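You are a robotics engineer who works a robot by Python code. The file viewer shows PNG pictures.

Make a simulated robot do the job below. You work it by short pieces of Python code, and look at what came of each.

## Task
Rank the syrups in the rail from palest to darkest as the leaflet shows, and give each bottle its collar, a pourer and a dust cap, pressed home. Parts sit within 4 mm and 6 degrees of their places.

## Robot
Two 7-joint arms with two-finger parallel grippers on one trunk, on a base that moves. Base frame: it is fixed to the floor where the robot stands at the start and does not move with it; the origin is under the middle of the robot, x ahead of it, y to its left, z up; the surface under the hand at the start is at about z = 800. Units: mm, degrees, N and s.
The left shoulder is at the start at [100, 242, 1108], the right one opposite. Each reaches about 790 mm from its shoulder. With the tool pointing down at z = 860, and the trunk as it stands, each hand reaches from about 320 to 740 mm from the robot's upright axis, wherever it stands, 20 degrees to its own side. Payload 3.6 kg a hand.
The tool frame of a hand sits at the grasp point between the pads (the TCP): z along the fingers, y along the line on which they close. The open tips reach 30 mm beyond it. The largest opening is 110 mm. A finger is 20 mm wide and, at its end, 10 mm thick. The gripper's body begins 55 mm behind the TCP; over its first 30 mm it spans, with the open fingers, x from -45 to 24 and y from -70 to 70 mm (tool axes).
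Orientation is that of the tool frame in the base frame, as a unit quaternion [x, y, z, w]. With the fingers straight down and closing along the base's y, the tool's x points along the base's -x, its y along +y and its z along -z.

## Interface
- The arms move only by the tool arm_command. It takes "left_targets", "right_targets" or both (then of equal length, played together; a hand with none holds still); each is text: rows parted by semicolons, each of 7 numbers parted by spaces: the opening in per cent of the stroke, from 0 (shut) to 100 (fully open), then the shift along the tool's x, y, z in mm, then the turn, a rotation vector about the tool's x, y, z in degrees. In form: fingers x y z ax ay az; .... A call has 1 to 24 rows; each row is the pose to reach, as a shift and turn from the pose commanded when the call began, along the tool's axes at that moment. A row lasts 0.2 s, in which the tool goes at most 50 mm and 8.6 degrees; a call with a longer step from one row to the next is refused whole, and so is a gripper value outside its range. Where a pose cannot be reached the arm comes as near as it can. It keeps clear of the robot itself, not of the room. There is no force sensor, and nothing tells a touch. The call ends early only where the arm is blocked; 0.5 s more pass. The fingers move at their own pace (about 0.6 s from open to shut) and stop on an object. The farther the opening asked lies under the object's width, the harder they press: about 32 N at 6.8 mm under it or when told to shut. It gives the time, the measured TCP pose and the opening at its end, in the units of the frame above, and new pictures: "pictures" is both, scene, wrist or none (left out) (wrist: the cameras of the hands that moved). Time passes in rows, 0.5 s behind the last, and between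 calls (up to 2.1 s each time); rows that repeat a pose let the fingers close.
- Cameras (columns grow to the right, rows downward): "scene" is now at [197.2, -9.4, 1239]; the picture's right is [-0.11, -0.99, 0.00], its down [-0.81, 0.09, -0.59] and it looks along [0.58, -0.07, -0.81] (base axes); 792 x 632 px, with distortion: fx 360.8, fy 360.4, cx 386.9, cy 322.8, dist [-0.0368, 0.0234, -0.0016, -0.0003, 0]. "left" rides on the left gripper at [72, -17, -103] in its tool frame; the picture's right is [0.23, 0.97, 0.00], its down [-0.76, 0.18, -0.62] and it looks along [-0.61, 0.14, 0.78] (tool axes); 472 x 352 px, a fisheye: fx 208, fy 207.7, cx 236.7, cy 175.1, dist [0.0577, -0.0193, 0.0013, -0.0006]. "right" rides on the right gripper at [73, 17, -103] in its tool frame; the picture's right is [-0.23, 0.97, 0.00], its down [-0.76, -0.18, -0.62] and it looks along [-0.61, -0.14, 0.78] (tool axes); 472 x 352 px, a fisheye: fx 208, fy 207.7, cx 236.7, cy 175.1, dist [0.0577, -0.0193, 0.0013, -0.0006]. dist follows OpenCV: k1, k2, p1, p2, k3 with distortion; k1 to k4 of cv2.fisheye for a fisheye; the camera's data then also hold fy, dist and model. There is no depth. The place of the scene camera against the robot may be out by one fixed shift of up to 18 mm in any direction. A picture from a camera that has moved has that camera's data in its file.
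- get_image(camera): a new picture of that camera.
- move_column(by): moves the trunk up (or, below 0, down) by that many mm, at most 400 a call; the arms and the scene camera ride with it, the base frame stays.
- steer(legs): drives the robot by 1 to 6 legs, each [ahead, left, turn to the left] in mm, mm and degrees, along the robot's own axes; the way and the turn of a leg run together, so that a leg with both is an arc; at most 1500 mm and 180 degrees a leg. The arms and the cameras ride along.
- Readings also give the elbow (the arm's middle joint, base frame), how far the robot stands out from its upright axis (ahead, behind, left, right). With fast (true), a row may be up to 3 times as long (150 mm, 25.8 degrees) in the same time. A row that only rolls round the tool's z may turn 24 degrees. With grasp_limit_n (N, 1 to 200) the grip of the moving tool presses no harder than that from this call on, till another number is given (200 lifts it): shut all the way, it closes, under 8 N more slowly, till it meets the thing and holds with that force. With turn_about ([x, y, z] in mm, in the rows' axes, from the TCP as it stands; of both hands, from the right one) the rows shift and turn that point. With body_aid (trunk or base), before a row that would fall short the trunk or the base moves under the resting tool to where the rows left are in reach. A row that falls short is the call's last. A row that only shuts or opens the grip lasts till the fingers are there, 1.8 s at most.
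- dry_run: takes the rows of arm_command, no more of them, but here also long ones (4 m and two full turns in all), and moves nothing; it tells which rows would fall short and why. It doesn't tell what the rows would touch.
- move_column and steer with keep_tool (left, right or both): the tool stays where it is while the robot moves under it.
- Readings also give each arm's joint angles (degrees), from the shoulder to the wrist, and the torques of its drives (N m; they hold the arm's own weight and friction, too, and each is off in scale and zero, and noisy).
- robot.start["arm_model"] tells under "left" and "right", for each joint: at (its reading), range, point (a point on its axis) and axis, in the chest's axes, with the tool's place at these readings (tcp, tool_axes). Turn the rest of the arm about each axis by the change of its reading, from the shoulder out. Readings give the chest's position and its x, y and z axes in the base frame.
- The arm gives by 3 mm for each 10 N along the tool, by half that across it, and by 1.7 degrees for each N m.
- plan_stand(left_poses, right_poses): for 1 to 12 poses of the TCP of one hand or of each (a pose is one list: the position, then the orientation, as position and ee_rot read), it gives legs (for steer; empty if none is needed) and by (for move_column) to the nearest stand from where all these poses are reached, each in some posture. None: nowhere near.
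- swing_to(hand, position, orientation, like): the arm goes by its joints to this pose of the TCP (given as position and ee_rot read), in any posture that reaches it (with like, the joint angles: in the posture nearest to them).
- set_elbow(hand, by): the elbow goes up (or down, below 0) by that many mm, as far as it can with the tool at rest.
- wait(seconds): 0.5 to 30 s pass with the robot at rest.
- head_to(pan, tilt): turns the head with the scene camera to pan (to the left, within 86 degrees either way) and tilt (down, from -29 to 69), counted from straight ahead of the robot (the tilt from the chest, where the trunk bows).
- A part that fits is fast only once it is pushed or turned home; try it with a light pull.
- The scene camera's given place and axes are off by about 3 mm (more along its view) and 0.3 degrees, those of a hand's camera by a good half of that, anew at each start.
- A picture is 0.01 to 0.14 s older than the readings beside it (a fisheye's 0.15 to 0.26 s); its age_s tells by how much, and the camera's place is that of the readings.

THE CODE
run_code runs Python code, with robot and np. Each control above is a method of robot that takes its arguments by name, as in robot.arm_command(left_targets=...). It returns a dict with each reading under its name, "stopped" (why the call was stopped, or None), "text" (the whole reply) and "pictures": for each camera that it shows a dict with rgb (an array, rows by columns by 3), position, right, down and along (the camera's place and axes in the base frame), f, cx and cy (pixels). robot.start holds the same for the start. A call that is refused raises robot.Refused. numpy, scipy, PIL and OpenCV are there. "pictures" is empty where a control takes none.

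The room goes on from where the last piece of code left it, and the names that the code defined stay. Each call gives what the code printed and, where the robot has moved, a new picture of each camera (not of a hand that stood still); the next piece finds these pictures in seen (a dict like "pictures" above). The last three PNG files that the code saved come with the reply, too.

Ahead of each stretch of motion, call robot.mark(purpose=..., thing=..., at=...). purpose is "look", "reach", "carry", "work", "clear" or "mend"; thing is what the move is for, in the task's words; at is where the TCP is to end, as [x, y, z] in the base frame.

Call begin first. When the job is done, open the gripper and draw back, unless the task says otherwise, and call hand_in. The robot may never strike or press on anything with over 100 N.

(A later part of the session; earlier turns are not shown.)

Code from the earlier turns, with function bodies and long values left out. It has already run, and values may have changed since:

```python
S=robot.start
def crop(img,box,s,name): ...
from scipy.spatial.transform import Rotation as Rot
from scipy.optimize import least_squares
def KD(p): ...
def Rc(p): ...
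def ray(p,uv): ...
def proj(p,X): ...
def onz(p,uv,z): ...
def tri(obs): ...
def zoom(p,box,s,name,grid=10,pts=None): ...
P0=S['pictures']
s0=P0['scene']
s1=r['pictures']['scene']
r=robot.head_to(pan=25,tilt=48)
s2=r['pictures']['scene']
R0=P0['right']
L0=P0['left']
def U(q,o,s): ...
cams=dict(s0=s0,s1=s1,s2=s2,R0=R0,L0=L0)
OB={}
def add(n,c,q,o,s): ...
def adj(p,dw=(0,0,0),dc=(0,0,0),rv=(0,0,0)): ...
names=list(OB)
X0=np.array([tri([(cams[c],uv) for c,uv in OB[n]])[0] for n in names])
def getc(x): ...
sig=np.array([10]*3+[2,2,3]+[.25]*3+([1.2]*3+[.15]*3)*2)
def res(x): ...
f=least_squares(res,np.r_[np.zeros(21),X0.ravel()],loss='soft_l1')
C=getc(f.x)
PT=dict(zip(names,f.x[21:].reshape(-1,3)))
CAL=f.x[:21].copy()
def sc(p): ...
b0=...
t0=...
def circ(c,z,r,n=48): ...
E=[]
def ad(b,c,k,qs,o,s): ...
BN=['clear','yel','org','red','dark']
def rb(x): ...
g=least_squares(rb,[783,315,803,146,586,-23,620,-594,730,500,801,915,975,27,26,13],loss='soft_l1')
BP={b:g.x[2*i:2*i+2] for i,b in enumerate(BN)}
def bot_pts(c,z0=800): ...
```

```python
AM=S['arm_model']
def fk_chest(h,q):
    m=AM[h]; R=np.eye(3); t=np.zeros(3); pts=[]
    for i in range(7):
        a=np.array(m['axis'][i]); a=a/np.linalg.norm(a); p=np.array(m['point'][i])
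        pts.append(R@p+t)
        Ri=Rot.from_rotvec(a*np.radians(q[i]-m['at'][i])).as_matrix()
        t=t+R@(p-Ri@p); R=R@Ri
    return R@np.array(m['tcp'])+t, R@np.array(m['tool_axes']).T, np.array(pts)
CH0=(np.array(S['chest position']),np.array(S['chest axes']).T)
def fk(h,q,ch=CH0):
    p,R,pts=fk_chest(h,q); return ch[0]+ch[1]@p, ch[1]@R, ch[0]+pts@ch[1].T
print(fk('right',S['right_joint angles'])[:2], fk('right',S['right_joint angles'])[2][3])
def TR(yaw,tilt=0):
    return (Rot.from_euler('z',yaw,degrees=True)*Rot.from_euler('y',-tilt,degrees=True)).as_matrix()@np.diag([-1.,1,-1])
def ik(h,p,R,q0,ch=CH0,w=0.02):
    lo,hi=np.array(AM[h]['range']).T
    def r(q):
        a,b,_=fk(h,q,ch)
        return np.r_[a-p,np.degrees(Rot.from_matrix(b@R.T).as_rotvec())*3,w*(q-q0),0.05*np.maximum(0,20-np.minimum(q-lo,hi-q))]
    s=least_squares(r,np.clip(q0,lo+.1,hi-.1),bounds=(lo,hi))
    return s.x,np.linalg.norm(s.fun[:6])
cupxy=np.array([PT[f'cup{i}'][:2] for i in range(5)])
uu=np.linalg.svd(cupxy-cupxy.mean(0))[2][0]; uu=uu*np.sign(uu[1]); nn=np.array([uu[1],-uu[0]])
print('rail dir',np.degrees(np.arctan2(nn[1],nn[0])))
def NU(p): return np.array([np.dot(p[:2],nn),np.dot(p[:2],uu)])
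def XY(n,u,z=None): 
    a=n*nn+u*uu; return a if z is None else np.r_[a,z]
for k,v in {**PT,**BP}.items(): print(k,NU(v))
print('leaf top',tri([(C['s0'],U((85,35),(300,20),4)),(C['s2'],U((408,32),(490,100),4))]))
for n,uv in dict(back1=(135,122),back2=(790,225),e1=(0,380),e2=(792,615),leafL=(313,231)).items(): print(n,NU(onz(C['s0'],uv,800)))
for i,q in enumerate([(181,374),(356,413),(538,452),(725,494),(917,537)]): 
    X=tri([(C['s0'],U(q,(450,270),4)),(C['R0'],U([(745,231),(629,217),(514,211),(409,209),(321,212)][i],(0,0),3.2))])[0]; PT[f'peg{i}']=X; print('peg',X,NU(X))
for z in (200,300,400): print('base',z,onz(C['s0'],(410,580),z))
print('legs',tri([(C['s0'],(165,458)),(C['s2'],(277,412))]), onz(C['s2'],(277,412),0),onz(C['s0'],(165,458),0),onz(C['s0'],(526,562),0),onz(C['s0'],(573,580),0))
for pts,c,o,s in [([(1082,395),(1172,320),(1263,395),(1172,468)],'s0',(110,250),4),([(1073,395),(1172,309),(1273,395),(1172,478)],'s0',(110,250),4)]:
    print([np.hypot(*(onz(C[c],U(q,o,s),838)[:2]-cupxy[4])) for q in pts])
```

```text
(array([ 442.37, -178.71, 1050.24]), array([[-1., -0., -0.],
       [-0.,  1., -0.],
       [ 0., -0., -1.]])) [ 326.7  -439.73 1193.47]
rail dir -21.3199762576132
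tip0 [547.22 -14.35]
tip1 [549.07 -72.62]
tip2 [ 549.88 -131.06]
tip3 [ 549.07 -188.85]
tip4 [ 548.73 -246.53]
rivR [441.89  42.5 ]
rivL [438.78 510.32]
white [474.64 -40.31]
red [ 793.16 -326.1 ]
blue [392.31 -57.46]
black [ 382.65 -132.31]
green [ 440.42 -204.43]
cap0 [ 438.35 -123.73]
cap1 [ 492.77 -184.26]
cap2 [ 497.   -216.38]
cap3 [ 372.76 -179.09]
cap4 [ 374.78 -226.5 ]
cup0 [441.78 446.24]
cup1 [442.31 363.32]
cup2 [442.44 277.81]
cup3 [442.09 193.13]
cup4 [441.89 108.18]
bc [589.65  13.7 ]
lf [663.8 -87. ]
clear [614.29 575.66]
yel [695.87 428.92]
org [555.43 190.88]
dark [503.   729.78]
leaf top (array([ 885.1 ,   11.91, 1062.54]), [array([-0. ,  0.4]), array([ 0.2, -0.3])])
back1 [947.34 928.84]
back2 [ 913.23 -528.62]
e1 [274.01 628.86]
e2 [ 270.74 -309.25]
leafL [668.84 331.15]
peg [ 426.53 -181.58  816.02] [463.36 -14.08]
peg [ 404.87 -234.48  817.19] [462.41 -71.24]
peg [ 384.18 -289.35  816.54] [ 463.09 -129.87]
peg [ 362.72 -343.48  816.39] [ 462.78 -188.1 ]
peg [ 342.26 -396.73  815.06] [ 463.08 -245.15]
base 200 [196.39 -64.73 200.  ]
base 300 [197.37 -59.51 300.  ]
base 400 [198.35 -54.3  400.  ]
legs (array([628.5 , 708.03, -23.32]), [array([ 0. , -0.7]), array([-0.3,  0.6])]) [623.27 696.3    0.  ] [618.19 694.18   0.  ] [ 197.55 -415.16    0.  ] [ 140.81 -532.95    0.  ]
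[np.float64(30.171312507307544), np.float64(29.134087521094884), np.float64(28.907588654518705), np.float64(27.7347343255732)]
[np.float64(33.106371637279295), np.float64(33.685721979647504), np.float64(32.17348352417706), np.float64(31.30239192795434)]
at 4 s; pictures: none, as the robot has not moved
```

```python
HD=np.degrees(np.arctan2(nn[1],nn[0]))
def chest_at(n,u,hd):
    Rz=Rot.from_euler('z',hd,degrees=True).as_matrix()
    return (np.r_[XY(n,u),0]+Rz@(CH0[0]-np.array([-2.6,3.3,0])),Rz@CH0[1])
qR=np.array(S['right_joint angles']);qL=np.array(S['left_joint angles'])
def show(h,lst,q,ch):
    for nm,p,yaw,tilt in lst:
        q1,e=ik(h,np.array(p,float),TR(yaw,tilt),q,ch)
        print(f'{h[0]} {nm:8s} yaw {yaw:6.1f} tilt {tilt:3.0f} err {e:5.1f}',np.round(q1).astype(int),'elbow',np.round(fk(h,q1,ch)[2][3]))
show('right',[('org',[*BP['org'],976],y,t) for y in(-21,0,20) for t in (0,20)]+[('cup2',[*cupxy[2],1020],y,t) for y in(-21,0,20) for t in (0,20)]+[('red',[*BP['red'],976],y,t) for y in(-34,-21) for t in (15,25)]+[('red up',[*BP['red'],1076],y,t) for y in(-34,-21) for t in (25,)]+[('cup3',[*cupxy[3],1020],y,t) for y in(-21,0,20) for t in (25,)],qR,CH0)
ch=chest_at(25,310,HD)
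print()
show('left',[(b,[*BP[b],976],HD+y,t) for b in('dark','yel','clear') for y in(-15,0,20) for t in (0,20)]+[(f'cup{i}',[*cupxy[i],1020],HD+y,t) for i in (0,1,4) for y in(-40,-20,0) for t in (0,20)],qL,ch)
print()
show('right',[(b,[*PT[b][:2],850],HD+y,0) for b in('tip4','tip0','cap4','blue') for y in(-45,0,45,90)]+[(f'cup{i}',[*cupxy[i],z],HD+y,0) for i in (0,2,4) for y in(0,30,60) for z in (980,1100)],qR,ch)
```

```text
268. -503. 1143.]
r red      yaw  -21.0 tilt  15 err  33.9 [ 138   55 -147   63  -91   67 -172] elbow [ 271. -488. 1199.]
r red      yaw  -21.0 tilt  25 err  13.8 [ 140   58 -147   66  -91   60 -172] elbow [ 257. -498. 1195.]
r red up   yaw  -34.0 tilt  25 err   7.1 [ 147   51 -147   56  -92   77 -172] elbow [ 267. -474. 1234.]
r red up   yaw  -21.0 tilt  25 err  28.7 [ 151   56 -147   66  -97   70 -172] elbow [ 242. -492. 1230.]
r cup3     yaw  -21.0 tilt  25 err   0.0 [ 120    5  -92  100 -137  120 -107] elbow [ 400. -241. 1200.]
r cup3     yaw    0.0 tilt  25 err   0.0 [ 118   11  -90  106 -136  111 -121] elbow [ 401. -270. 1191.]
r cup3     yaw   20.0 tilt  25 err   0.0 [ 116   16  -88  110 -132  102 -136] elbow [ 400. -297. 1179.]

l dark     yaw  -36.3 tilt   0 err   0.0 [ 107   74  -84  103  136 -123   57] elbow [ 530.  696. 1118.]
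l dark     yaw  -36.3 tilt  20 err   0.0 [113  86 -92 115 117 -93  42] elbow [ 476.  736. 1116.]
l dark     yaw  -21.3 tilt   0 err   0.0 [ 108   74  -86  103  136 -122   71] elbow [ 529.  697. 1121.]
l dark     yaw  -21.3 tilt  20 err   0.0 [113  85 -91 117 113 -96  62] elbow [ 481.  733. 1117.]
l dark     yaw   -1.3 tilt   0 err   0.0 [ 111   74  -89  103  136 -121   90] elbow [ 529.  697. 1124.]
l dark     yaw   -1.3 tilt  20 err   0.0 [ 112   83  -91  119  111 -103   89] elbow [ 493.  725. 1119.]
l yel      yaw  -36.3 tilt   0 err   0.0 [ 108    7  -88   40  131 -118   58] elbow [ 613.  362. 1137.]
l yel      yaw  -36.3 tilt  20 err   0.0 [105  23 -84  73 108 -96  64] elbow [ 631.  446. 1121.]
l yel      yaw  -21.3 tilt   0 err   0.0 [ 109    7  -90   40  132 -117   72] elbow [ 613.  362. 1139.]
l yel      yaw  -21.3 tilt  20 err   0.0 [107  21 -88  72 107 -99  82] elbow [ 630.  435. 1130.]
l yel      yaw   -1.3 tilt   0 err   0.0 [ 110    7  -93   40  134 -115   91] elbow [ 612.  362. 1143.]
l yel      yaw   -1.3 tilt  20 err   0.0 [ 109   17  -92   69  109 -103  104] elbow [ 626.  414. 1142.]
l clear    yaw  -36.3 tilt   0 err   0.0 [ 103   42  -79   82  133 -126   69] elbow [ 621.  548. 1113.]
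l clear    yaw  -36.3 tilt  20 err   0.0 [ 101   53  -78  101  110 -100   63] elbow [ 599.  605. 1105.]
l clear    yaw  -21.3 tilt   0 err   0.0 [ 105   42  -83   82  133 -123   83] elbow [ 620.  549. 1121.]
l clear    yaw  -21.3 tilt  20 err   0.0 [ 103   52  -82  102  109 -103   82] elbow [ 603.  597. 1112.]
l clear    yaw   -1.3 tilt   0 err   0.0 [ 108   42  -87   82  133 -119  101] elbow [ 619.  550. 1131.]
l clear    yaw   -1.3 tilt  20 err   0.0 [ 106   48  -86  101  109 -109  107] elbow [ 609.  581. 1123.]
l cup0     yaw  -61.3 tilt   0 err   0.0 [ 112   39  -80  121  148 -124   87] elbow [ 621.  535. 1153.]
l cup0     yaw  -61.3 tilt  20 err   0.0 [ 102   48  -68  135  126 -112   83] elbow [ 609.  581. 1116.]
l cup0     yaw  -41.3 tilt   0 err   0.0 [ 115   40  -83  121  147 -120  104] elbow [ 618.  538. 1166.]
l cup0     yaw  -41.3 tilt  20 err   0.0 [ 109   45  -75  136  126 -115  108] elbow [ 613.  568. 1140.]
l cup0     yaw  -21.3 tilt   0 err   0.0 [ 118   40  -87  121  146 -116  121] elbow [ 615.  540. 1178.]
l cup0     yaw  -21.3 tilt  20 err   0.0 [ 116   42  -83  135  128 -117  132] elbow [ 614.  549. 1170.]
l cup1     yaw  -61.3 tilt   0 err   0.0 [ 111   23  -79  113  146 -124   95] elbow [ 628.  449. 1156.]
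l cup1     yaw  -61.3 tilt  20 err   0.0 [ 104   30  -71  128  123 -115   95] elbow [ 631.  487. 1121.]
l cup1     yaw  -41.3 tilt   0 err   0.0 [ 115   24  -83  113  145 -119  111] elbow [ 625.  453. 1171.]
l cup1     yaw  -41.3 tilt  20 err   0.0 [ 111   28  -78  128  124 -116  119] elbow [ 628.  474. 1153.]
l cup1     yaw  -21.3 tilt   0 err   0.0 [ 118   24  -87  113  144 -113  127] elbow [ 621.  456. 1188.]
l cup1     yaw  -21.3 tilt  20 err   0.0 [ 118   24  -86  126  127 -116  140] elbow [ 621.  456. 1189.]
l cup4     yaw  -61.3 tilt   0 err   5.3 [ 121  -23  -90   62  143 -110   81] elbow [ 509.  231. 1193.]
l cup4     yaw  -61.3 tilt  20 err   0.0 [ 114  -16  -83   83  115 -102   92] elbow [ 544.  257. 1169.]
l cup4     yaw  -41.3 tilt   0 err   5.3 [ 121  -23  -90   62  143 -110  101] elbow [ 509.  231. 1193.]
l cup4     yaw  -41.3 tilt  20 err   0.0 [ 119  -19  -87   80  119 -105  113] elbow [ 526.  244. 1188.]
l cup4     yaw  -21.3 tilt   0 err   5.3 [ 121  -23  -90   62  143 -110  121] elbow [ 509.  231. 1193.]
l cup4     yaw  -21.3 tilt  20 err   2.0 [ 123  -23  -90   75  125 -109  133] elbow [ 506.  232. 1202.]

r tip4     yaw  -66.3 tilt   0 err   0.0 [ 103   69 -104   69 -112   92 -163] elbow [ 171. -297. 1102.]
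r tip4     yaw  -21.3 tilt   0 err  50.8 [ 133   67 -147   87 -108   67 -172] elbow [ 163. -294. 1155.]
r tip4     yaw   23.7 tilt   0 err 120.0 [ 128   70 -147   99 -139   55 -172] elbow [ 150. -297. 1137.]
r tip4     yaw   68.7 tilt   0 err  51.1 [  95   38 -147    2 -164 -117  -88] elbow [ 308. -244. 1047.]
r tip0     yaw  -66.3 tilt   0 err   0.0 [  98   58  -95  100 -124   97 -122] elbow [ 229. -286. 1088.]
r tip0     yaw  -21.3 tilt   0 err   0.0 [ 107   57 -108  100 -116   89 -164] elbow [ 234. -285. 1114.]
r tip0     yaw   23.7 tilt   0 err  45.6 [ 133   46 -147  111 -111   58 -172] elbow [ 262. -259. 1202.]
r tip0     yaw   68.7 tilt   0 err 113.6 [ 128   46 -147  121 -145   55 -172] elbow [ 266. -264. 1183.]
r cap4     yaw  -66.3 tilt   0 err   0.0 [ 108  102 -107  111 -124   95 -154] elbow [  -4. -262. 1096.]
r cap4     yaw  -21.3 tilt   0 err  20.2 [   2  124  -34  116  -90   42 -172] elbow [  95. -256. 1259.]
r cap4     yaw   23.7 tilt   0 err   2.8 [ -24  147  -40  111 -164  -25  -97] elbow [ 232. -219. 1296.]
r cap4     yaw   68.7 tilt   0 err   2.9 [ -24  147  -40  111 -164  -25 -142] elbow [ 232. -219. 1296.]
r blue     yaw  -66.3 tilt   0 err   0.0 [ 104   86 -106  132 -128   94 -116] elbow [  78. -292. 1101.]
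r blue     yaw  -21.3 tilt   0 err   0.0 [ 107   86 -109  132 -128   94 -161] elbow [  78. -292. 1102.]
r blue     yaw   23.7 tilt   0 err  50.9 [ 136   70 -147  138 -135   84 -172] elbow [ 145. -295. 1152.]
r blue     yaw   68.7 tilt   0 err 124.8 [ 128   49 -147  144 -149   86 -172] elbow [ 252. -271. 1177.]
r cup0     yaw  -21.3 tilt   0 err   0.0 [ 112  -12  -88   80 -117  112 -124] elbow [ 451.   -7. 1157.]
r cup0     yaw  -21.3 tilt   0 err   0.0 [ 129  -13  -84   70 -108  121 -136] elbow [ 427.   11. 1239.]
r cup0     yaw    8.7 tilt   0 err   0.0 [ 114  -12  -90   80 -113  109 -153] elbow [ 450.   -6. 1167.]
r cup0     yaw    8.7 tilt   0 err   0.0 [ 131  -13  -88   70 -102  117 -165] elbow [ 422.   12. 1250.]
r cup0     yaw   38.7 tilt   0 err  13.8 [ 128  -12 -104   85  -90   86 -172] elbow [ 431.    0. 1231.]
r cup0     yaw   38.7 tilt   0 err  37.6 [ 137   -7  -93   84  -90   96 -172] elbow [ 403.  -13. 1280.]
r cup2     yaw  -21.3 tilt   0 err   0.0 [ 111   19  -87  112 -118  113 -124] elbow [ 395. -166. 1152.]
r cup2     yaw  -21.3 tilt   0 err   0.0 [ 126   18  -82  103 -107  123 -135] elbow [ 377. -151. 1232.]
r cup2     yaw    8.7 tilt   0 err   0.0 [ 114   20  -90  112 -114  109 -153] elbow [ 393. -165. 1166.]
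r cup2     yaw    8.7 tilt   0 err   0.0 [ 130   18  -87  103 -101  117 -163] elbow [ 369. -150. 1250.]
r cup2     yaw   38.7 tilt   0 err  10.7 [ 135   16 -111  115  -90   80 -172] elbow [ 369. -138. 1263.]
r cup2     yaw   38.7 tilt   0 err  39.7 [ 141   21  -97  112  -90   95 -172] elbow [ 336. -149. 1292.]
r cup4     yaw  -21.3 tilt   0 err   0.0 [ 115   52  -91  126 -116  113 -142] elbow [ 257. -274. 1153.]
r cup4     yaw  -21.3 tilt   0 err   0.0 [ 132   48  -89  117 -107  127 -154] elbow [ 251. -257. 1219.]
r cup4     yaw    8.7 tilt   0 err   0.0 [ 125   51 -103  126 -109  104 -169] elbow [ 251. -269. 1184.]
r cup4     yaw    8.7 tilt   0 err  18.5 [ 152   46 -112  120  -90  104 -172] elbow [ 218. -237. 1278.]
r cup4     yaw   38.7 tilt   0 err  39.0 [ 160   33 -143  135  -90   59 -172] elbow [ 243. -191. 1322.]
r cup4     yaw   38.7 tilt   0 err  77.8 [ 163   43 -122  132  -90   85 -172] elbow [ 199. -216. 1313.]
at 4 s; pictures: none, as the robot has not moved
```

```python
show('right',[('org',[*BP['org'],976],y,t) for y in(-21,0) for t in (0,15)]+[('cup2',[*cupxy[2],1020],y,t) for y in(-21,0) for t in (0,15)]+[('red',[*BP['red'],976],y,t) for y in(-70,-60,-50) for t in (15,25)]+[('red up',[*BP['red'],1076],y,t) for y in(-60,-50) for t in (20,25,)]+[('mid',XY(560,-180,1076),y,t) for y in(-50,-40) for t in (25,)]+[('cup3',[*cupxy[3],1020],y,t) for y in(-50,-21,0) for t in (25,)],qR,CH0)
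import inspect
print([m for m in dir(robot) if not m.startswith('_')])
print(robot.dry_run(right_targets="50 -100 100 30 0 0 0; 50 -144 155 73 0 0 0"))
```

```text
r org      yaw  -21.0 tilt   0 err   0.0 [ 111    8  -93   66 -118  112 -138] elbow [ 410. -253. 1153.]
r org      yaw  -21.0 tilt  15 err   0.0 [ 112   10  -94   78 -130  108 -125] elbow [ 409. -264. 1158.]
r org      yaw    0.0 tilt   0 err   0.0 [ 114    7  -97   66 -113  109 -157] elbow [ 408. -252. 1163.]
r org      yaw    0.0 tilt  15 err   0.0 [ 112   13  -93   82 -127  102 -142] elbow [ 407. -282. 1155.]
r cup2     yaw  -21.0 tilt   0 err   0.0 [ 116   -9  -89   62 -116  116 -126] elbow [ 395. -165. 1179.]
r cup2     yaw  -21.0 tilt  15 err   0.0 [ 119   -9  -92   72 -127  115 -117] elbow [ 392. -164. 1190.]
r cup2     yaw    0.0 tilt   0 err   0.0 [ 117   -9  -91   62 -114  115 -147] elbow [ 395. -165. 1183.]
r cup2     yaw    0.0 tilt  15 err   0.0 [ 118   -5  -91   77 -125  109 -133] elbow [ 397. -183. 1188.]
r red      yaw  -70.0 tilt  15 err   0.1 [ 113   47 -103   34 -125  102 -155] elbow [ 331. -450. 1142.]
r red      yaw  -70.0 tilt  25 err   0.0 [ 113   53 -102   51 -136   98 -141] elbow [ 307. -475. 1140.]
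r red      yaw  -60.0 tilt  15 err   0.1 [ 114   50 -105   38 -121   98 -162] elbow [ 321. -460. 1145.]
r red      yaw  -60.0 tilt  25 err   0.0 [ 113   57 -101   56 -134   94 -148] elbow [ 293. -486. 1137.]
r red      yaw  -50.0 tilt  15 err   0.1 [ 116   51 -108   41 -117   95 -170] elbow [ 313. -468. 1148.]
r red      yaw  -50.0 tilt  25 err   0.0 [ 114   59 -102   58 -130   89 -155] elbow [ 282. -495. 1138.]
r red up   yaw  -60.0 tilt  20 err   0.1 [ 127   46 -113   36 -124  105 -166] elbow [ 318. -448. 1195.]
r red up   yaw  -60.0 tilt  25 err   0.0 [ 128   51 -110   47 -131  103 -159] elbow [ 302. -466. 1191.]
r red up   yaw  -50.0 tilt  20 err   0.2 [ 133   47 -126   40 -110   98 -172] elbow [ 307. -455. 1207.]
r red up   yaw  -50.0 tilt  25 err   0.0 [ 130   53 -112   50 -126   99 -166] elbow [ 290. -476. 1192.]
r mid      yaw  -50.0 tilt  25 err   0.0 [ 137   69 -101  122 -144  135 -132] elbow [ 219. -522. 1181.]
r mid      yaw  -40.0 tilt  25 err   0.0 [ 134   72  -97  124 -142  131 -140] elbow [ 209. -528. 1171.]
r cup3     yaw  -50.0 tilt  25 err   0.0 [ 121   -1  -94   89 -136  132  -91] elbow [ 396. -207. 1204.]
r cup3     yaw  -21.0 tilt  25 err   0.0 [ 120    5  -92  100 -137  120 -107] elbow [ 400. -241. 1200.]
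r cup3     yaw    0.0 tilt  25 err   0.0 [ 118   11  -90  106 -136  111 -121] elbow [ 401. -270. 1191.]
['Refused', 'start']
{'stopped': None, 'text': 'every row is in reach', 'every row is in reach': '', 'pictures': {}}
at 4 s; pictures: scene
```

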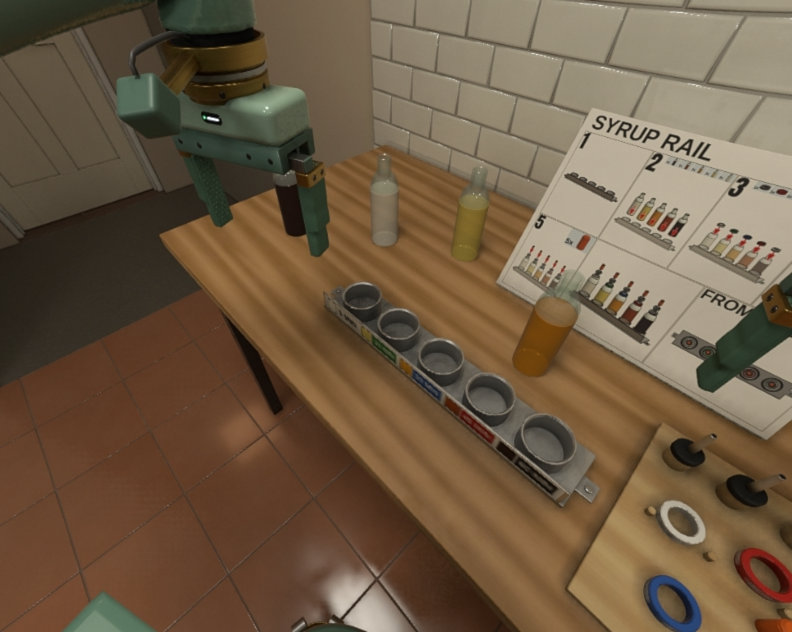

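```python
from scipy.interpolate import CubicSpline, PchipInterpolator
LAST=dict(r); 
def meas(h,rd=None):
    rd=rd or LAST
    return np.array(rd[h+'_position'],float),Rot.from_quat(rd[h+'_ee_rot']).as_matrix()
CMD={h:[meas(h,S)[0],TR(0,0),100.] for h in('left','right')}
def ang(Ra,Rb): return np.degrees(Rot.from_matrix(Ra.T@Rb).magnitude())
def plan(h,wps,v=42.,w=7.5,n=None,ease=2.0,start=None):
    """smooth path through waypoints (p,R,grip); returns list of (p,R,grip)"""
    p0,R0_,g0=start or CMD[h]
    P=[p0];Rv=[np.zeros(3)];G=[g0];Rl=R0_
    for p,R,g in wps:
        P.append(np.array(p,float)); Rl=Rl if R is None else R
        Rv.append(Rot.from_matrix(Rl@R0_.T).as_rotvec()); G.append(G[-1] if g is None else g)
    P=np.array(P);Rv=np.array(Rv);G=np.array(G,float)
    d=np.maximum(np.maximum(np.linalg.norm(np.diff(P,axis=0),axis=1)/v,np.degrees(np.linalg.norm(np.diff(Rv,axis=0),axis=1))/w),1e-3)
    s=np.r_[0,np.cumsum(d)]; F=PchipInterpolator(s,np.c_[P,Rv,G]) if len(s)>2 else (lambda t:np.array([np.interp(t,s,c) for c in np.c_[P,Rv,G].T]).T)
    ss=np.linspace(0,s[-1],600); Y=F(ss)
    c=np.r_[0,np.cumsum(np.maximum(np.linalg.norm(np.diff(Y[:,:3],axis=0),axis=1)/v,np.degrees(np.linalg.norm(np.diff(Y[:,3:6],axis=0),axis=1))/w)+1e-9)]
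    N=n or max(1,int(np.ceil(c[-1]+(ease if c[-1]>1 else 0)-1e-6)))
    t=np.linspace(0,N,N*50+1); e=min(max(ease,1e-3),N/2); vel=np.minimum(1,np.minimum(t/e,(N-t)/e)) if ease>0 else np.ones_like(t)
    cum=np.r_[0,np.cumsum((vel[1:]+vel[:-1])/2)]; cum=cum/cum[-1]*c[-1]
    Y=F(np.interp(cum[50::50],c,ss))
    return [(y[:3],Rot.from_rotvec(y[3:6]).as_matrix()@R0_,float(np.clip(y[6],0,100))) for y in Y]
def rows(h,path):
    p0,R0_,_=CMD[h]
    return '; '.join('%.2f %.2f %.2f %.2f %.3f %.3f %.3f'%(g,*(R0_.T@(p-p0)),*np.degrees(Rot.from_matrix(R0_.T@R).as_rotvec())) for p,R,g in path)
def dry(**paths):
    kw={}
    for h,pa in paths.items():
        if len(pa)>24: pa=[pa[i] for i in np.unique(np.round(np.linspace(0,len(pa)-1,24)).astype(int))]
        kw[h+'_targets']=rows(h,pa)
    return robot.dry_run(**kw)['text']
def status(h):
    p,R=meas(h); print(h,'t',LAST['time'],'pos',p,'-cmd',p-CMD[h][0],'rot err',np.degrees(Rot.from_matrix(R@CMD[h][1].T).as_rotvec()),'gap',LAST[h+'_finger_gap'],'q',LAST[h+'_joint angles'],'chest',LAST['chest position'])
def go(opts=None,**paths):
    global LAST
    N=max(len(p) for p in paths.values()); paths={h:list(p)+[p[-1]]*(N-len(p)) for h,p in paths.items()}
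    for i in range(0,N,24):
        kw={h+'_targets':rows(h,p[i:i+24]) for h,p in paths.items()}
        r=robot.arm_command(**kw,**(opts or {})); LAST=r
        for h,p in paths.items(): CMD[h]=list(p[i:i+24][-1])
        if r['stopped']:
            print('STOPPED',r['stopped'],r['text']); raise RuntimeError('stopped')
    extra=[l for l in r['text'].split('\n') if not any(l.startswith(k) for k in('time','left_','right_','trunk travel','robot x','stands out','chest ','head pan'))]
    if extra: print(extra)
    for h in paths: status(h)
    return r
VIEWS={}
def snap(cam,name):
    r=robot.get_image(camera=cam); p=dict(r['pictures'][cam]); 
    p['cam']=cam; p['rd']={k:v for k,v in LAST.items() if k not in('pictures','text')}; VIEWS[name]=p; return p
pr=plan('right',[([*BP['org'],1022],TR(HD,0),50)])
pl=plan('left',[([470,430,1060],TR(0,0),50)],n=len(pr))
print(len(pr),dry(right=pr,left=pl))
robot.mark(purpose="reach",thing="amber syrup bottle",at=[*BP['org'].round(1),976])
go(right=pr,left=pl)
v=snap('right','R1'); snap('scene','s3'); snap('left','L1')
print(robot.get_image(camera='right').keys())
```

```text
8 every row is in reach
["left joints allow a turn about the tool's z of: [270.0, -100.0]", "right joints allow a turn about the tool's z of: [330.0, -30.0]"]
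right t 6.5 pos [ 586.4  -23.8 1023.1] -cmd [-0.42  0.32  1.1 ] rot err [-0.07  0.25  0.  ] gap 55.1 q [117.3, 6.3, -94.1, 62.5, -114.7, 116.1, -141.1] chest [81.2, 1.0, 1112.0]
left t 6.5 pos [ 467.3  430.3 1061.3] -cmd [-2.7  0.3  1.3] rot err [ 0.    0.23 -0.11] gap 55.0 q [120.9, 72.1, -85.9, 98.0, 155.3, -143.0, 83.8] chest [81.2, 1.0, 1112.0]
dict_keys(['stopped', 'text', 'taken', 'pictures'])
at 7 s; pictures: scene, right, left
```

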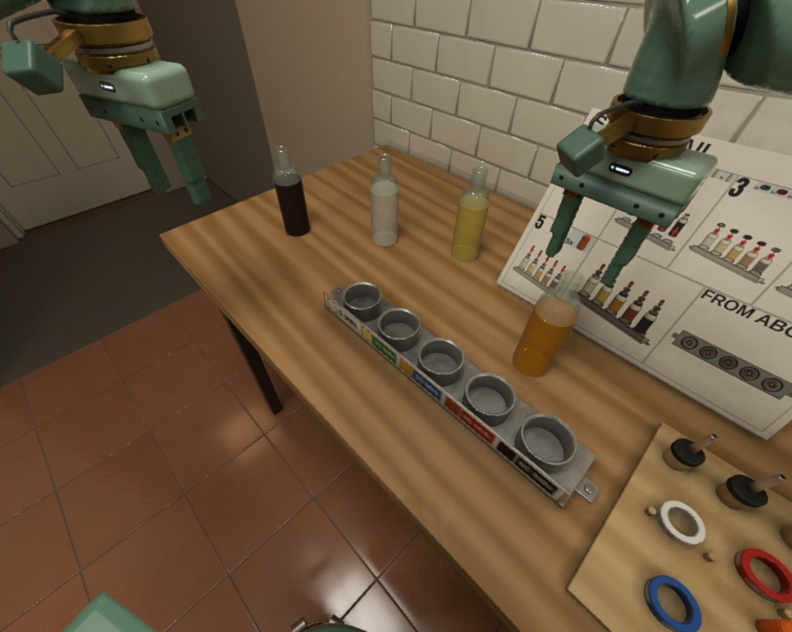

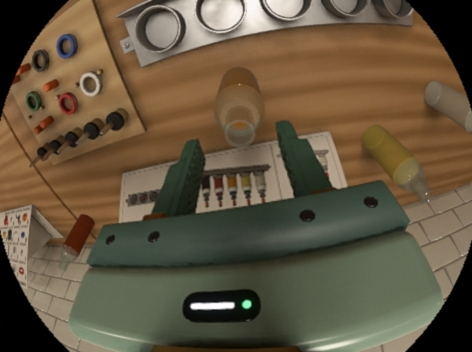

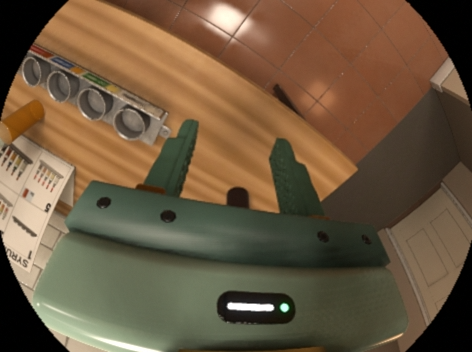

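```python
R0['cam']='right';R0['rd']=S;L0['cam']='left';L0['rd']=S; VIEWS.update(R0=R0,L0=L0,s0=s0,s1=s1,s2=s2)
for k in('R0','R1','L0','L1'):
    p=VIEWS[k]; t,R=meas(p['cam'],p['rd']); print(k,R.T@(p['position']-t),(R.T@Rc(p)).T.round(4).tolist(),p['age_s'])
def hc(p):
    o=9 if p['cam']=='right' else 15
    return adj(p,(0,0,0),CAL[o:o+3],CAL[o+3:o+6])
v=VIEWS['R1']
zoom(v,(170,50,320,190),8,'a.png',pts=proj(hc(v),bot_pts(BP['org'])))
zoom(v,(170,50,320,190),8,'b.png')
zoom(v,(0,0,472,200),3.3,'c.png',pts=proj(hc(v),np.vstack([circ(c,838,31) for c in cupxy]+[PT[k] for k in PT if k[:3]!='cup']+[bot_pts(BP['yel']),bot_pts(BP['clear'])])))
```

```text
R0 [  72.91   17.91 -102.62] [[-0.2285, 0.9736, 0.0015], [-0.7604, -0.1775, -0.6248], [-0.608, -0.1439, 0.7808]] 0.216
R1 [  72.71   15.93 -102.29] [[-0.229, 0.9734, -0.0016], [-0.7606, -0.1799, -0.6238], [-0.6075, -0.1416, 0.7816]] 0.221
L0 [  74.2   -15.09 -104.33] [[0.2287, 0.9735, 0.0017], [-0.7622, 0.1801, -0.6217], [-0.6055, 0.1409, 0.7832]] 0.214
L1 [  72.68  -16.54 -104.11] [[0.2272, 0.9739, 0.0014], [-0.7624, 0.1788, -0.6219], [-0.6059, 0.1402, 0.7831]] 0.185
at 7 s; pictures: a.png, b.png, c.png
```

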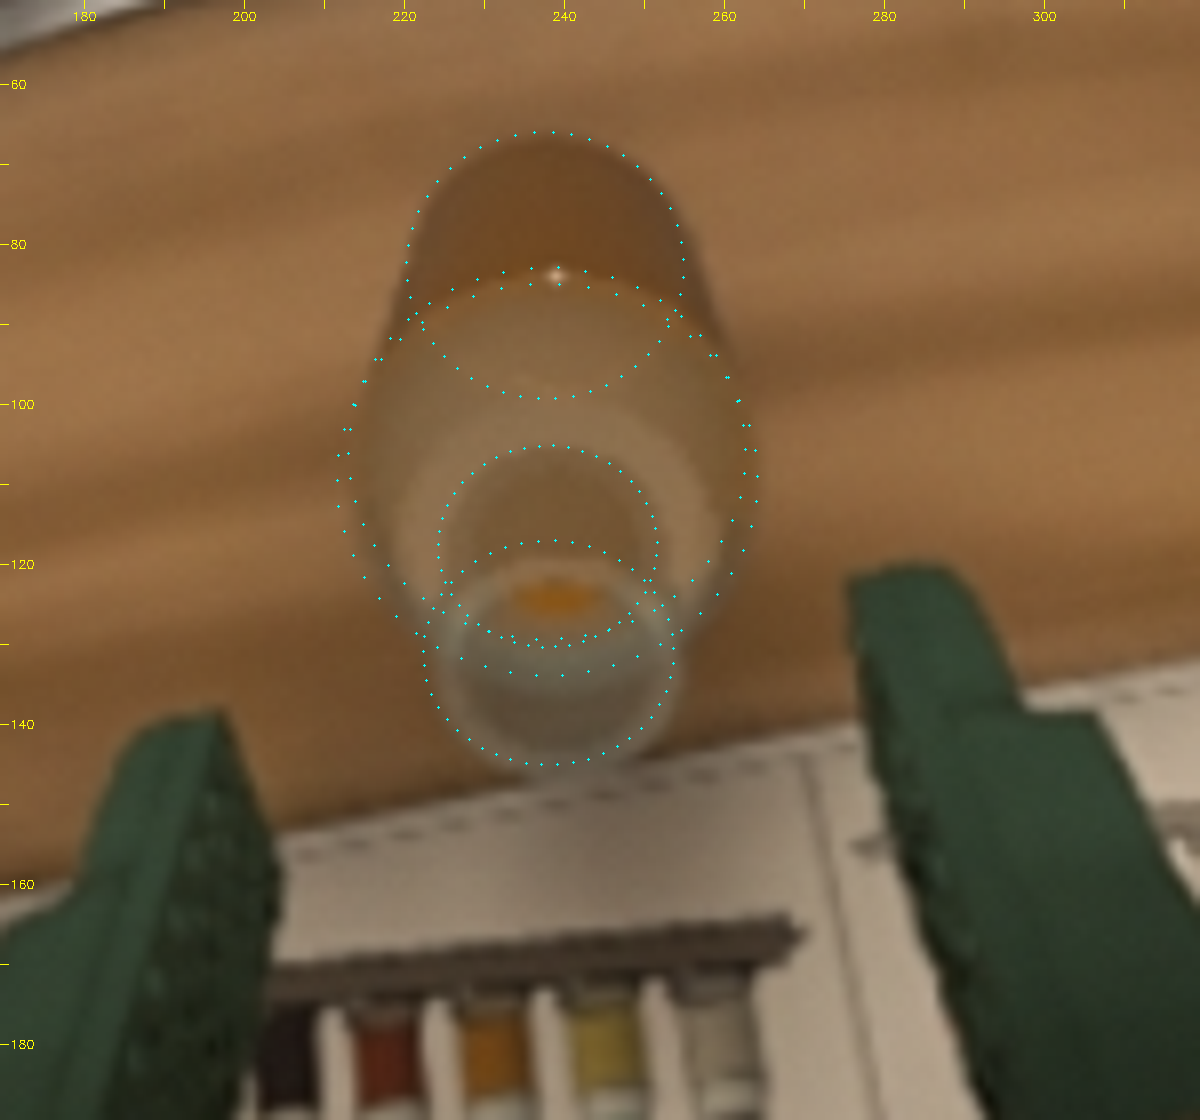

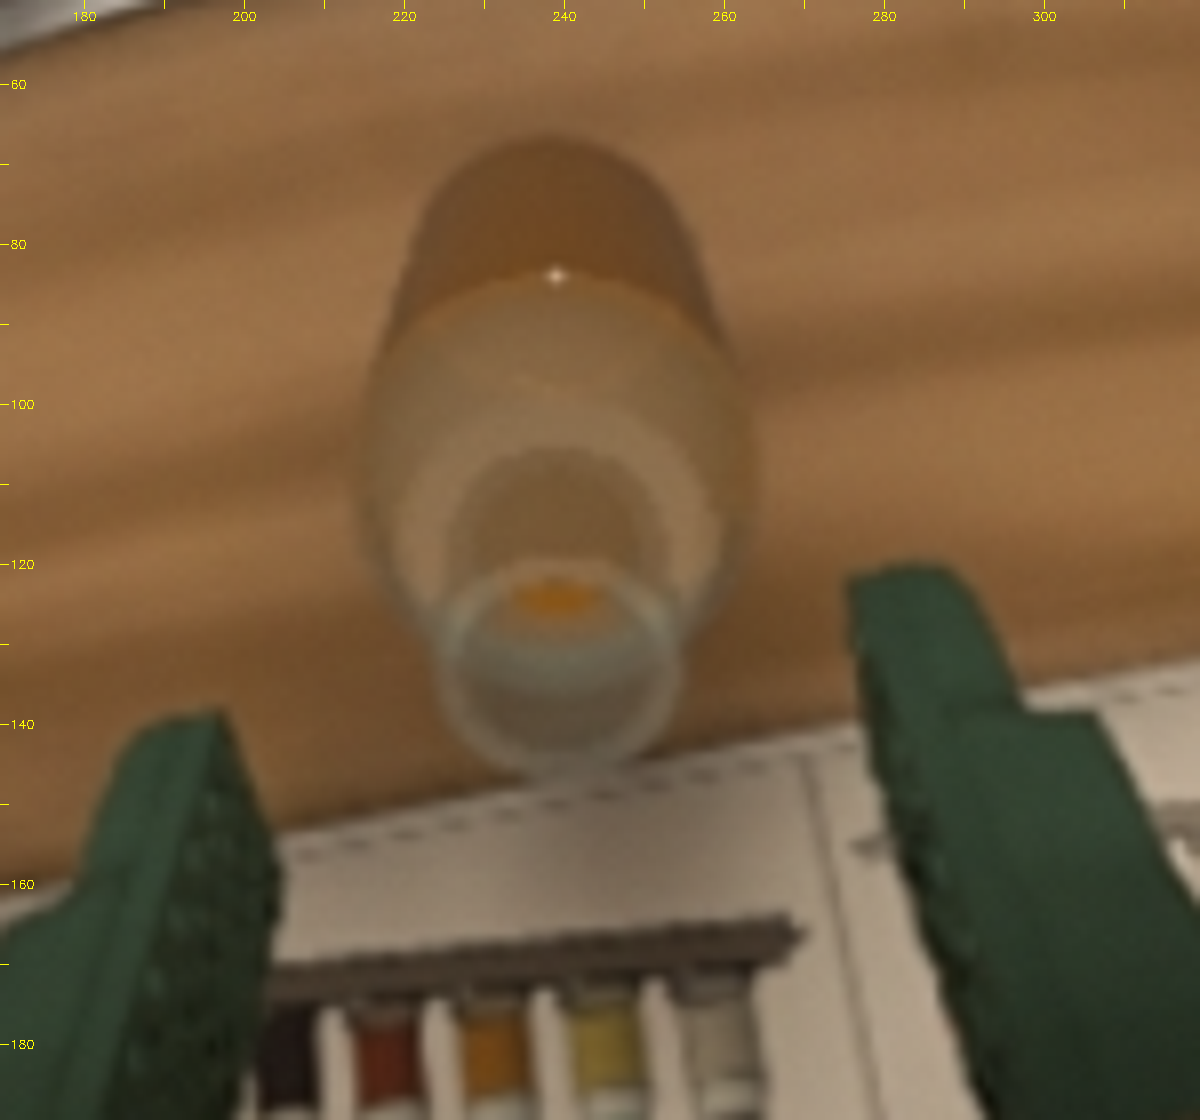

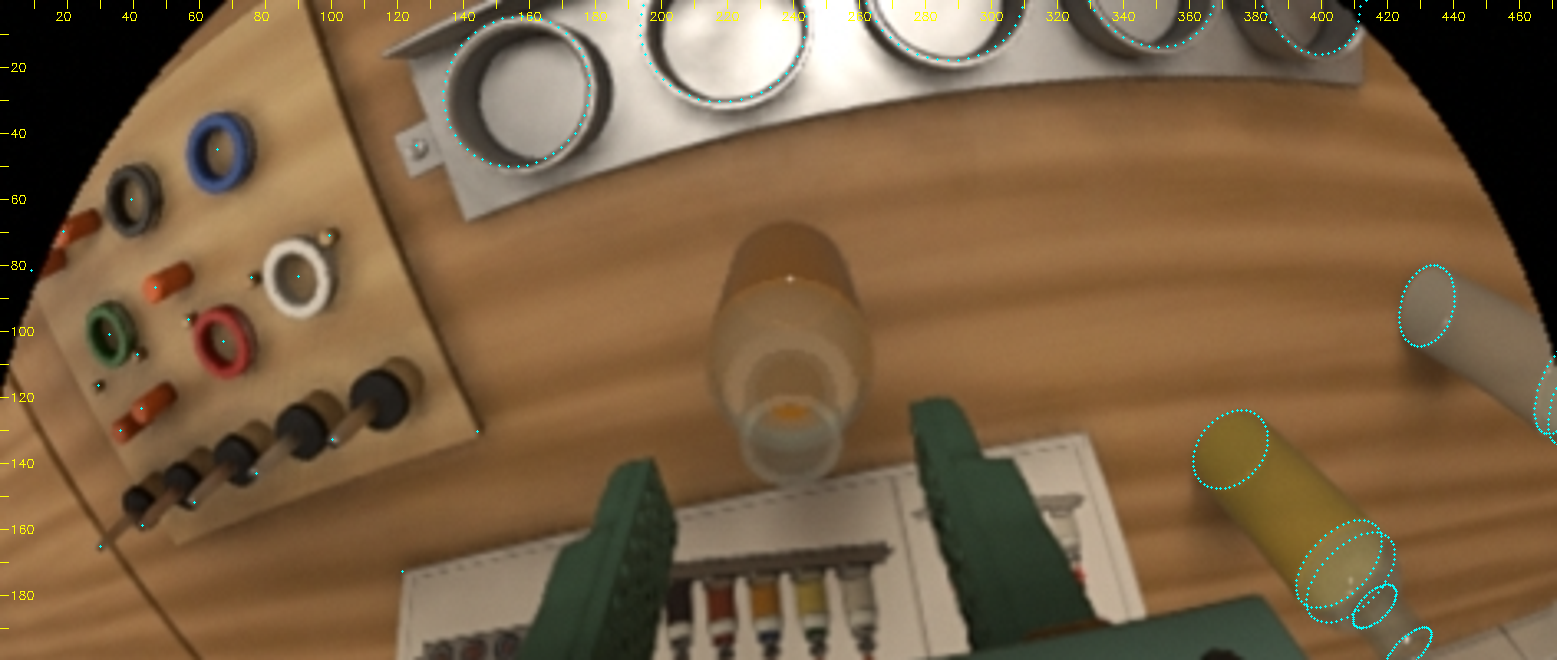

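```python
for k,h,cm in(('R0','right',(meas('right',S)[0],TR(0))),('R1','right',CMD['right']),('L0','left',(meas('left',S)[0],TR(0))),('L1','left',CMD['left'])):
    p=VIEWS[k]; t,R=cm[:2]; print(k,R.T@(p['position']-t),(R.T@Rc(p)).T.round(4).tolist(), 'fk',fk(h,p['rd'][h+'_joint angles'])[0])
for i in range(3):
    p=robot.get_image(camera='right'); print(p['pictures']['right']['position'],p['pictures']['right']['right'].round(5).tolist(),p['text'])
print(AM['right']['tcp'],CH0[0]+CH0[1]@np.array(AM['right']['tcp']),CH0[0]+CH0[1]@np.array(AM['left']['tcp']))
pts=[U(q,(170,50),8) for q in[(436,670),(470,587),(555,556),(640,583),(683,670),(650,745),(560,778),(470,747)]]
for z in(971,973.5,976,979):
    Pz=onz(hc(v),np.array(pts),z)[:,:2]; ff=least_squares(lambda x:np.linalg.norm(Pz-x[:2],axis=1)-x[2],[*Pz.mean(0),12]); print(z,ff.x)
```

```text
R0 [  72.7   17.7 -102.8] [[-0.2285, 0.9736, 0.0001], [-0.7616, -0.1787, -0.6229], [-0.6064, -0.1423, 0.7823]] fk [ 442.37 -178.71 1050.24]
R1 [  72.85   16.36 -103.6 ] [[-0.2289, 0.9734, 0.0018], [-0.7628, -0.1782, -0.6215], [-0.6047, -0.1437, 0.7834]] fk [ 586.13  -23.86 1023.09]
L0 [  74.2  -15.3 -104.3] [[0.2287, 0.9735, -0.0003], [-0.7622, 0.1789, -0.6221], [-0.6055, 0.1425, 0.783]] fk [ 438.99  277.97 1066.03]
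L1 [  75.   -16.1 -105.7] [[0.2252, 0.9743, 0.0005], [-0.7653, 0.1772, -0.6188], [-0.603, 0.139, 0.7855]] fk [ 467.28  430.72 1061.56]
[ 524.9   17.6 1125.6] [0.5672, 0.8236, -0.0018] taken
[ 524.9   17.6 1125.6] [0.5672, 0.8236, -0.0018] taken
[ 524.9   17.6 1125.6] [0.5672, 0.8236, -0.0018] taken
[366.0, -179.3, 20.7] [ 442.56 -178.5  1050.41] [ 439.18  278.3  1066.06]
971 [589.88 -24.85  12.92]
973.5 [588.82 -24.16  12.72]
976 [587.77 -23.48  12.51]
979 [586.51 -22.65  12.26]
at 7 s; pictures: none, as the robot has not moved
```

```python
HE={'right':(np.array([72.6,17.,-102.7]),TR(0).T@Rc(R0)),'left':(np.array([72.6,-17.,-103.]),TR(0).T@Rc(L0))}
def toolcam(p):
    q=dict(p); t,M=HE[p['cam']]; q['position']=t; q['right'],q['down'],q['along']=M.T; return hc(q)
tc=toolcam(v)
for q,y in [((848,578),27.55),((848,650),27.55),((222,710),-27.55),((285,875),-27.55),((255,1080),-27.55),((975,1110),27.55)]:
    d=ray(tc,U(q,(170,50),8)); t=(y-tc['position'][1])/d[1]; print(q,tc['position']+t*d)
def sync(h):
    p,R=meas(h); CMD[h][0]=(p+fk(h,LAST[h+'_joint angles'],(np.array(LAST['chest position']),np.array(LAST['chest axes']).T))[0])/2
sync('right'); sync('left')
tgt=np.array([587.7,-23.7,976.5])
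pa=plan('right',[(tgt,None,45)],v=25)
pa+=[(tgt,CMD['right'][1],0)]
go(right=pa)
v=snap('right','R2'); snap('scene','s4')
zoom(v,(170,50,320,210),7,'a.png'); zoom(VIEWS['s4'],(500,200,660,390),6,'b.png')
```

```text
(848, 578) [22.53 27.55  4.44]
(848, 650) [12.52 27.55 12.85]
(222, 710) [  9.84 -27.55  31.44]
(285, 875) [ -9.01 -27.55  31.44]
(255, 1080) [-11.46 -27.55   3.56]
(975, 1110) [  3.63  27.55 -30.75]
["right joints allow a turn about the tool's z of: [330.0, -30.0]"]
right t 8.2 pos [588.9 -25.2 977.5] -cmd [ 1.2 -1.5  1. ] rot err [0.02 0.11 0.  ] gap 26.2 q [112.3, 7.4, -94.5, 65.3, -116.1, 110.8, -136.9] chest [81.2, 1.1, 1112.0]
at 8 s; pictures: scene, right, a.png, b.png
```

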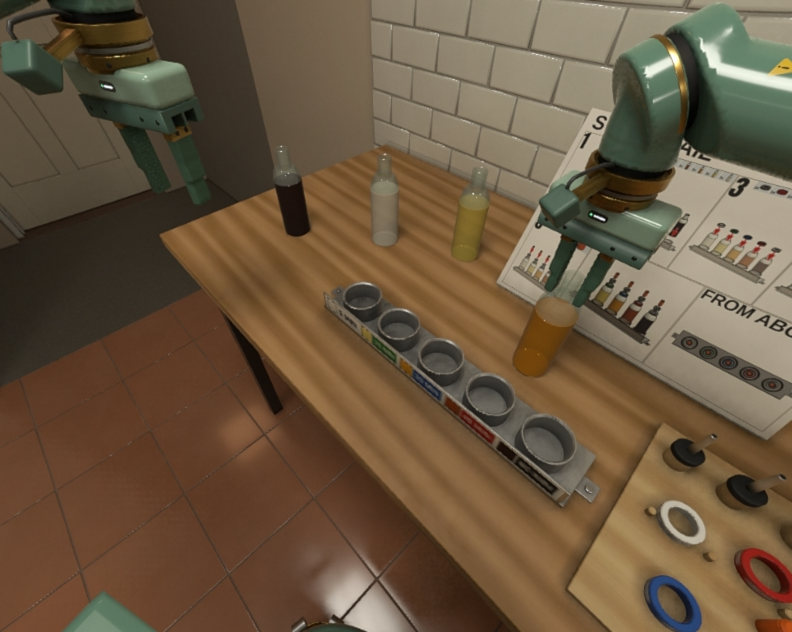

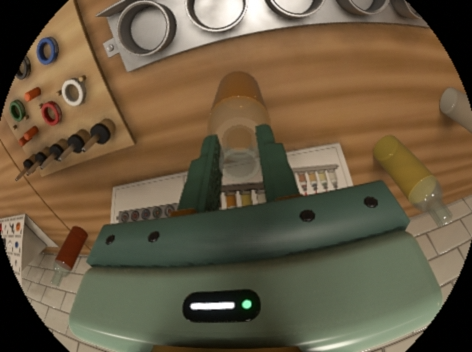

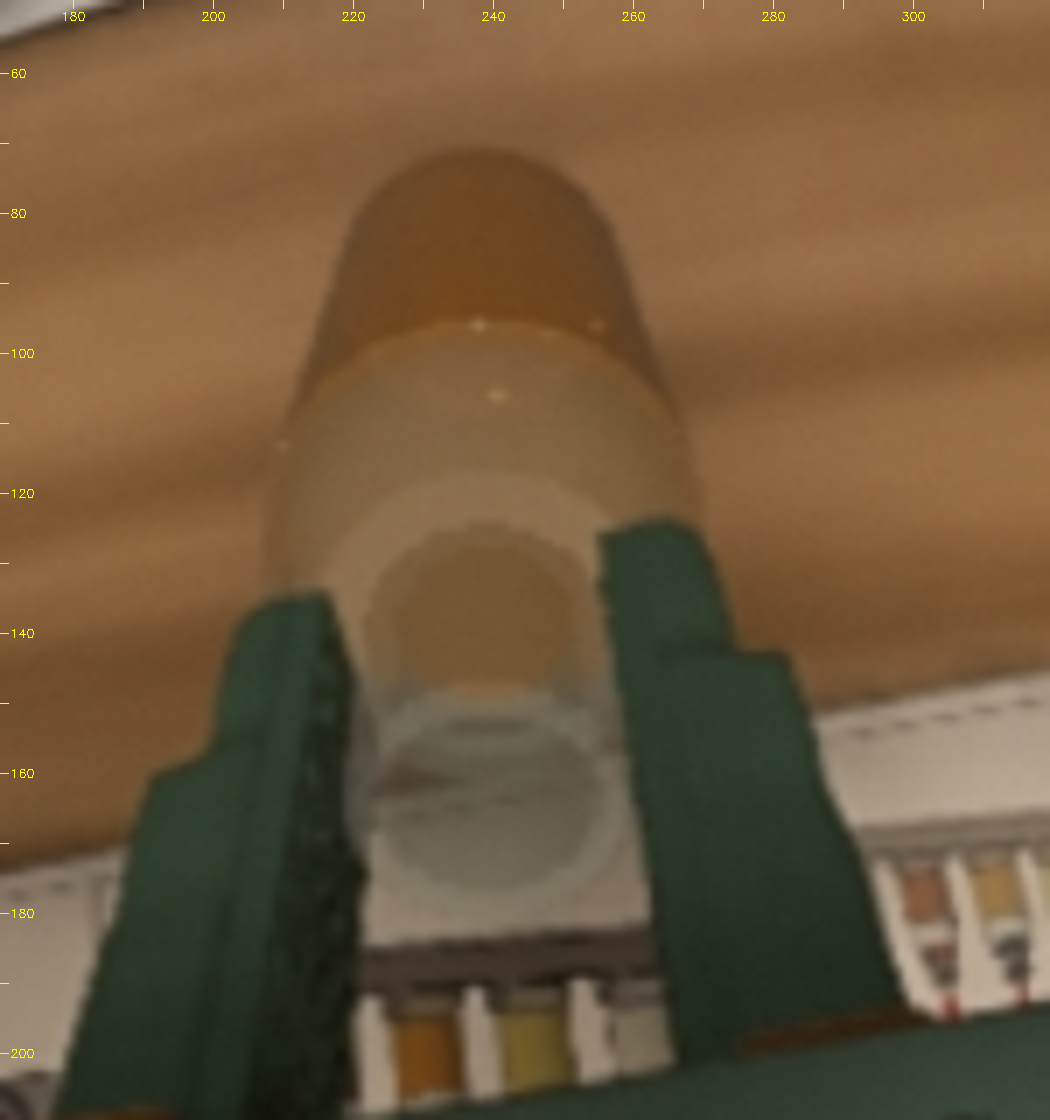

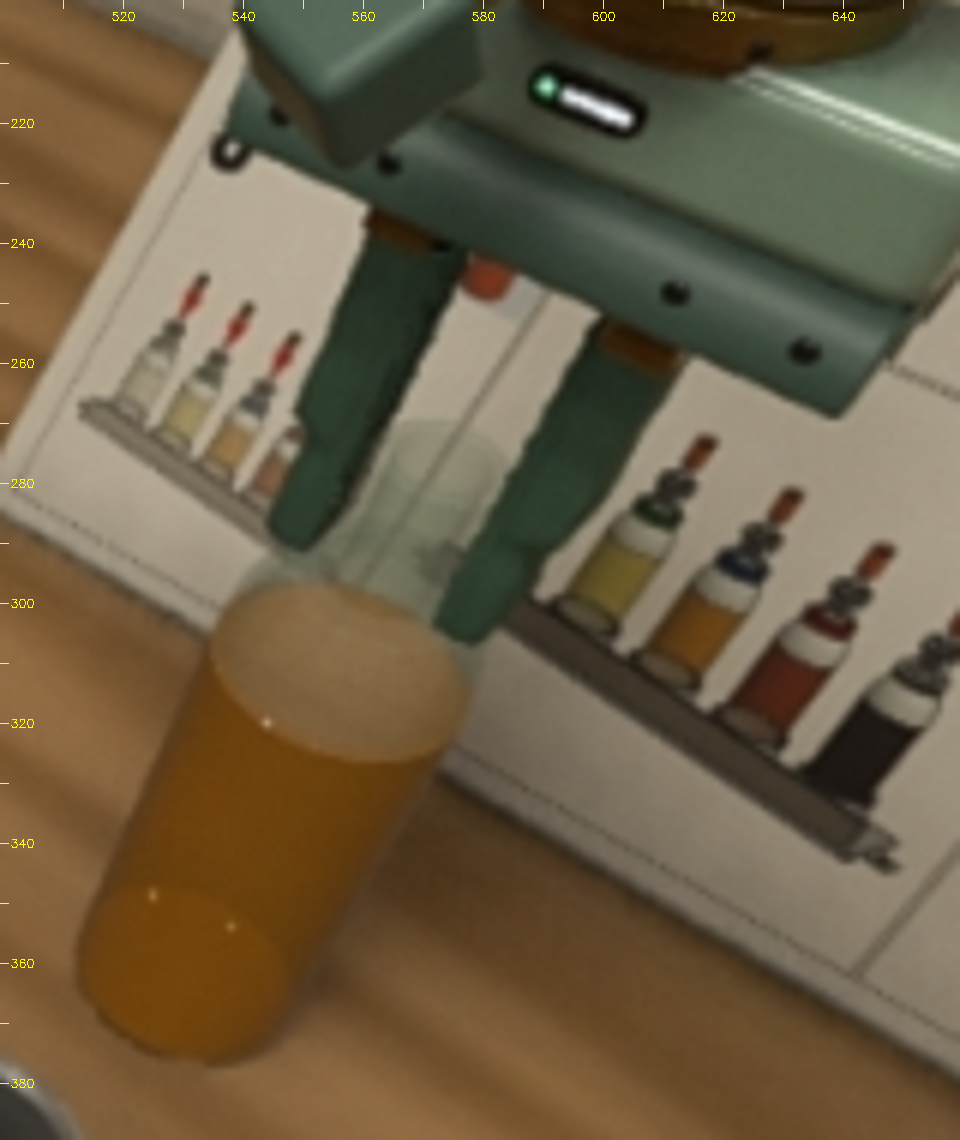

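```python
def fkpos(h,rd=None):
    rd=rd or LAST
    return fk(h,rd[h+'_joint angles'],(np.array(rd['chest position']),np.array(rd['chest axes']).T))[:2]
def campose(p):
    t,M=HE[p['cam']]; R=Rc(p)@M.T; return p['position']-R@t,R
def cmp(p):
    h=p['cam']; c=CMD[h]
    for nm,(a,R) in dict(read=meas(h),fk=fkpos(h),cam=campose(p)).items(): print('  ',nm,a-c[0],np.degrees(Rot.from_matrix(R@c[1].T).as_rotvec()))
cmp(v)
p0=CMD['right'][0]
robot.mark(purpose="carry",thing="amber syrup bottle",at=[*cupxy[2].round(1),981])
pa=plan('right',[(p0+[0,0,35],None,0),(np.r_[p0[:2]*.8+cupxy[2]*.2,1035],None,0),(np.r_[p0[:2]*.1+cupxy[2]*.9,1035],None,0),(np.r_[cupxy[2],1024],None,0)],v=30)
print(len(pa),dry(right=pa))
go(right=pa)
v=snap('right','R3'); s=snap('scene','s5'); cmp(v)
zoom(v,(150,30,330,210),6,'a.png',pts=proj(hc(v),np.vstack([circ(c,838,31) for c in cupxy]))); zoom(s,(380,190,560,400),6,'b.png',pts=proj(sc(s),np.vstack([circ(cupxy[2],838,31),bot_pts(cupxy[2],847.5)])))
```

```text
read [ 1.2 -1.5  1. ] [0.02 0.11 0.  ]
   fk [ 0.16 -0.48  0.25] [ 0.   -0.04 -0.1 ]
   cam [-1.04 -0.84  0.41] [ 0.03 -0.03 -0.06]
9 every row is in reach
["right joints allow a turn about the tool's z of: [320.0, -40.0]"]
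right t 10.5 pos [ 514.1   98.6 1023.5] -cmd [ 0.93  0.67 -0.5 ] rot err [ 0.02  0.11 -0.24] gap 26.2 q [117.4, -8.8, -90.2, 61.7, -114.8, 116.2, -126.2] chest [81.6, 1.0, 1111.9]
   read [ 0.93  0.67 -0.5 ] [ 0.02  0.11 -0.24]
   fk [ 0.73 -0.23 -0.11] [ 0.03  0.17 -0.21]
   cam [ 0.54  0.5  -1.55] [0.06 0.1  0.05]
at 10 s; pictures: scene, right, a.png, b.png
```

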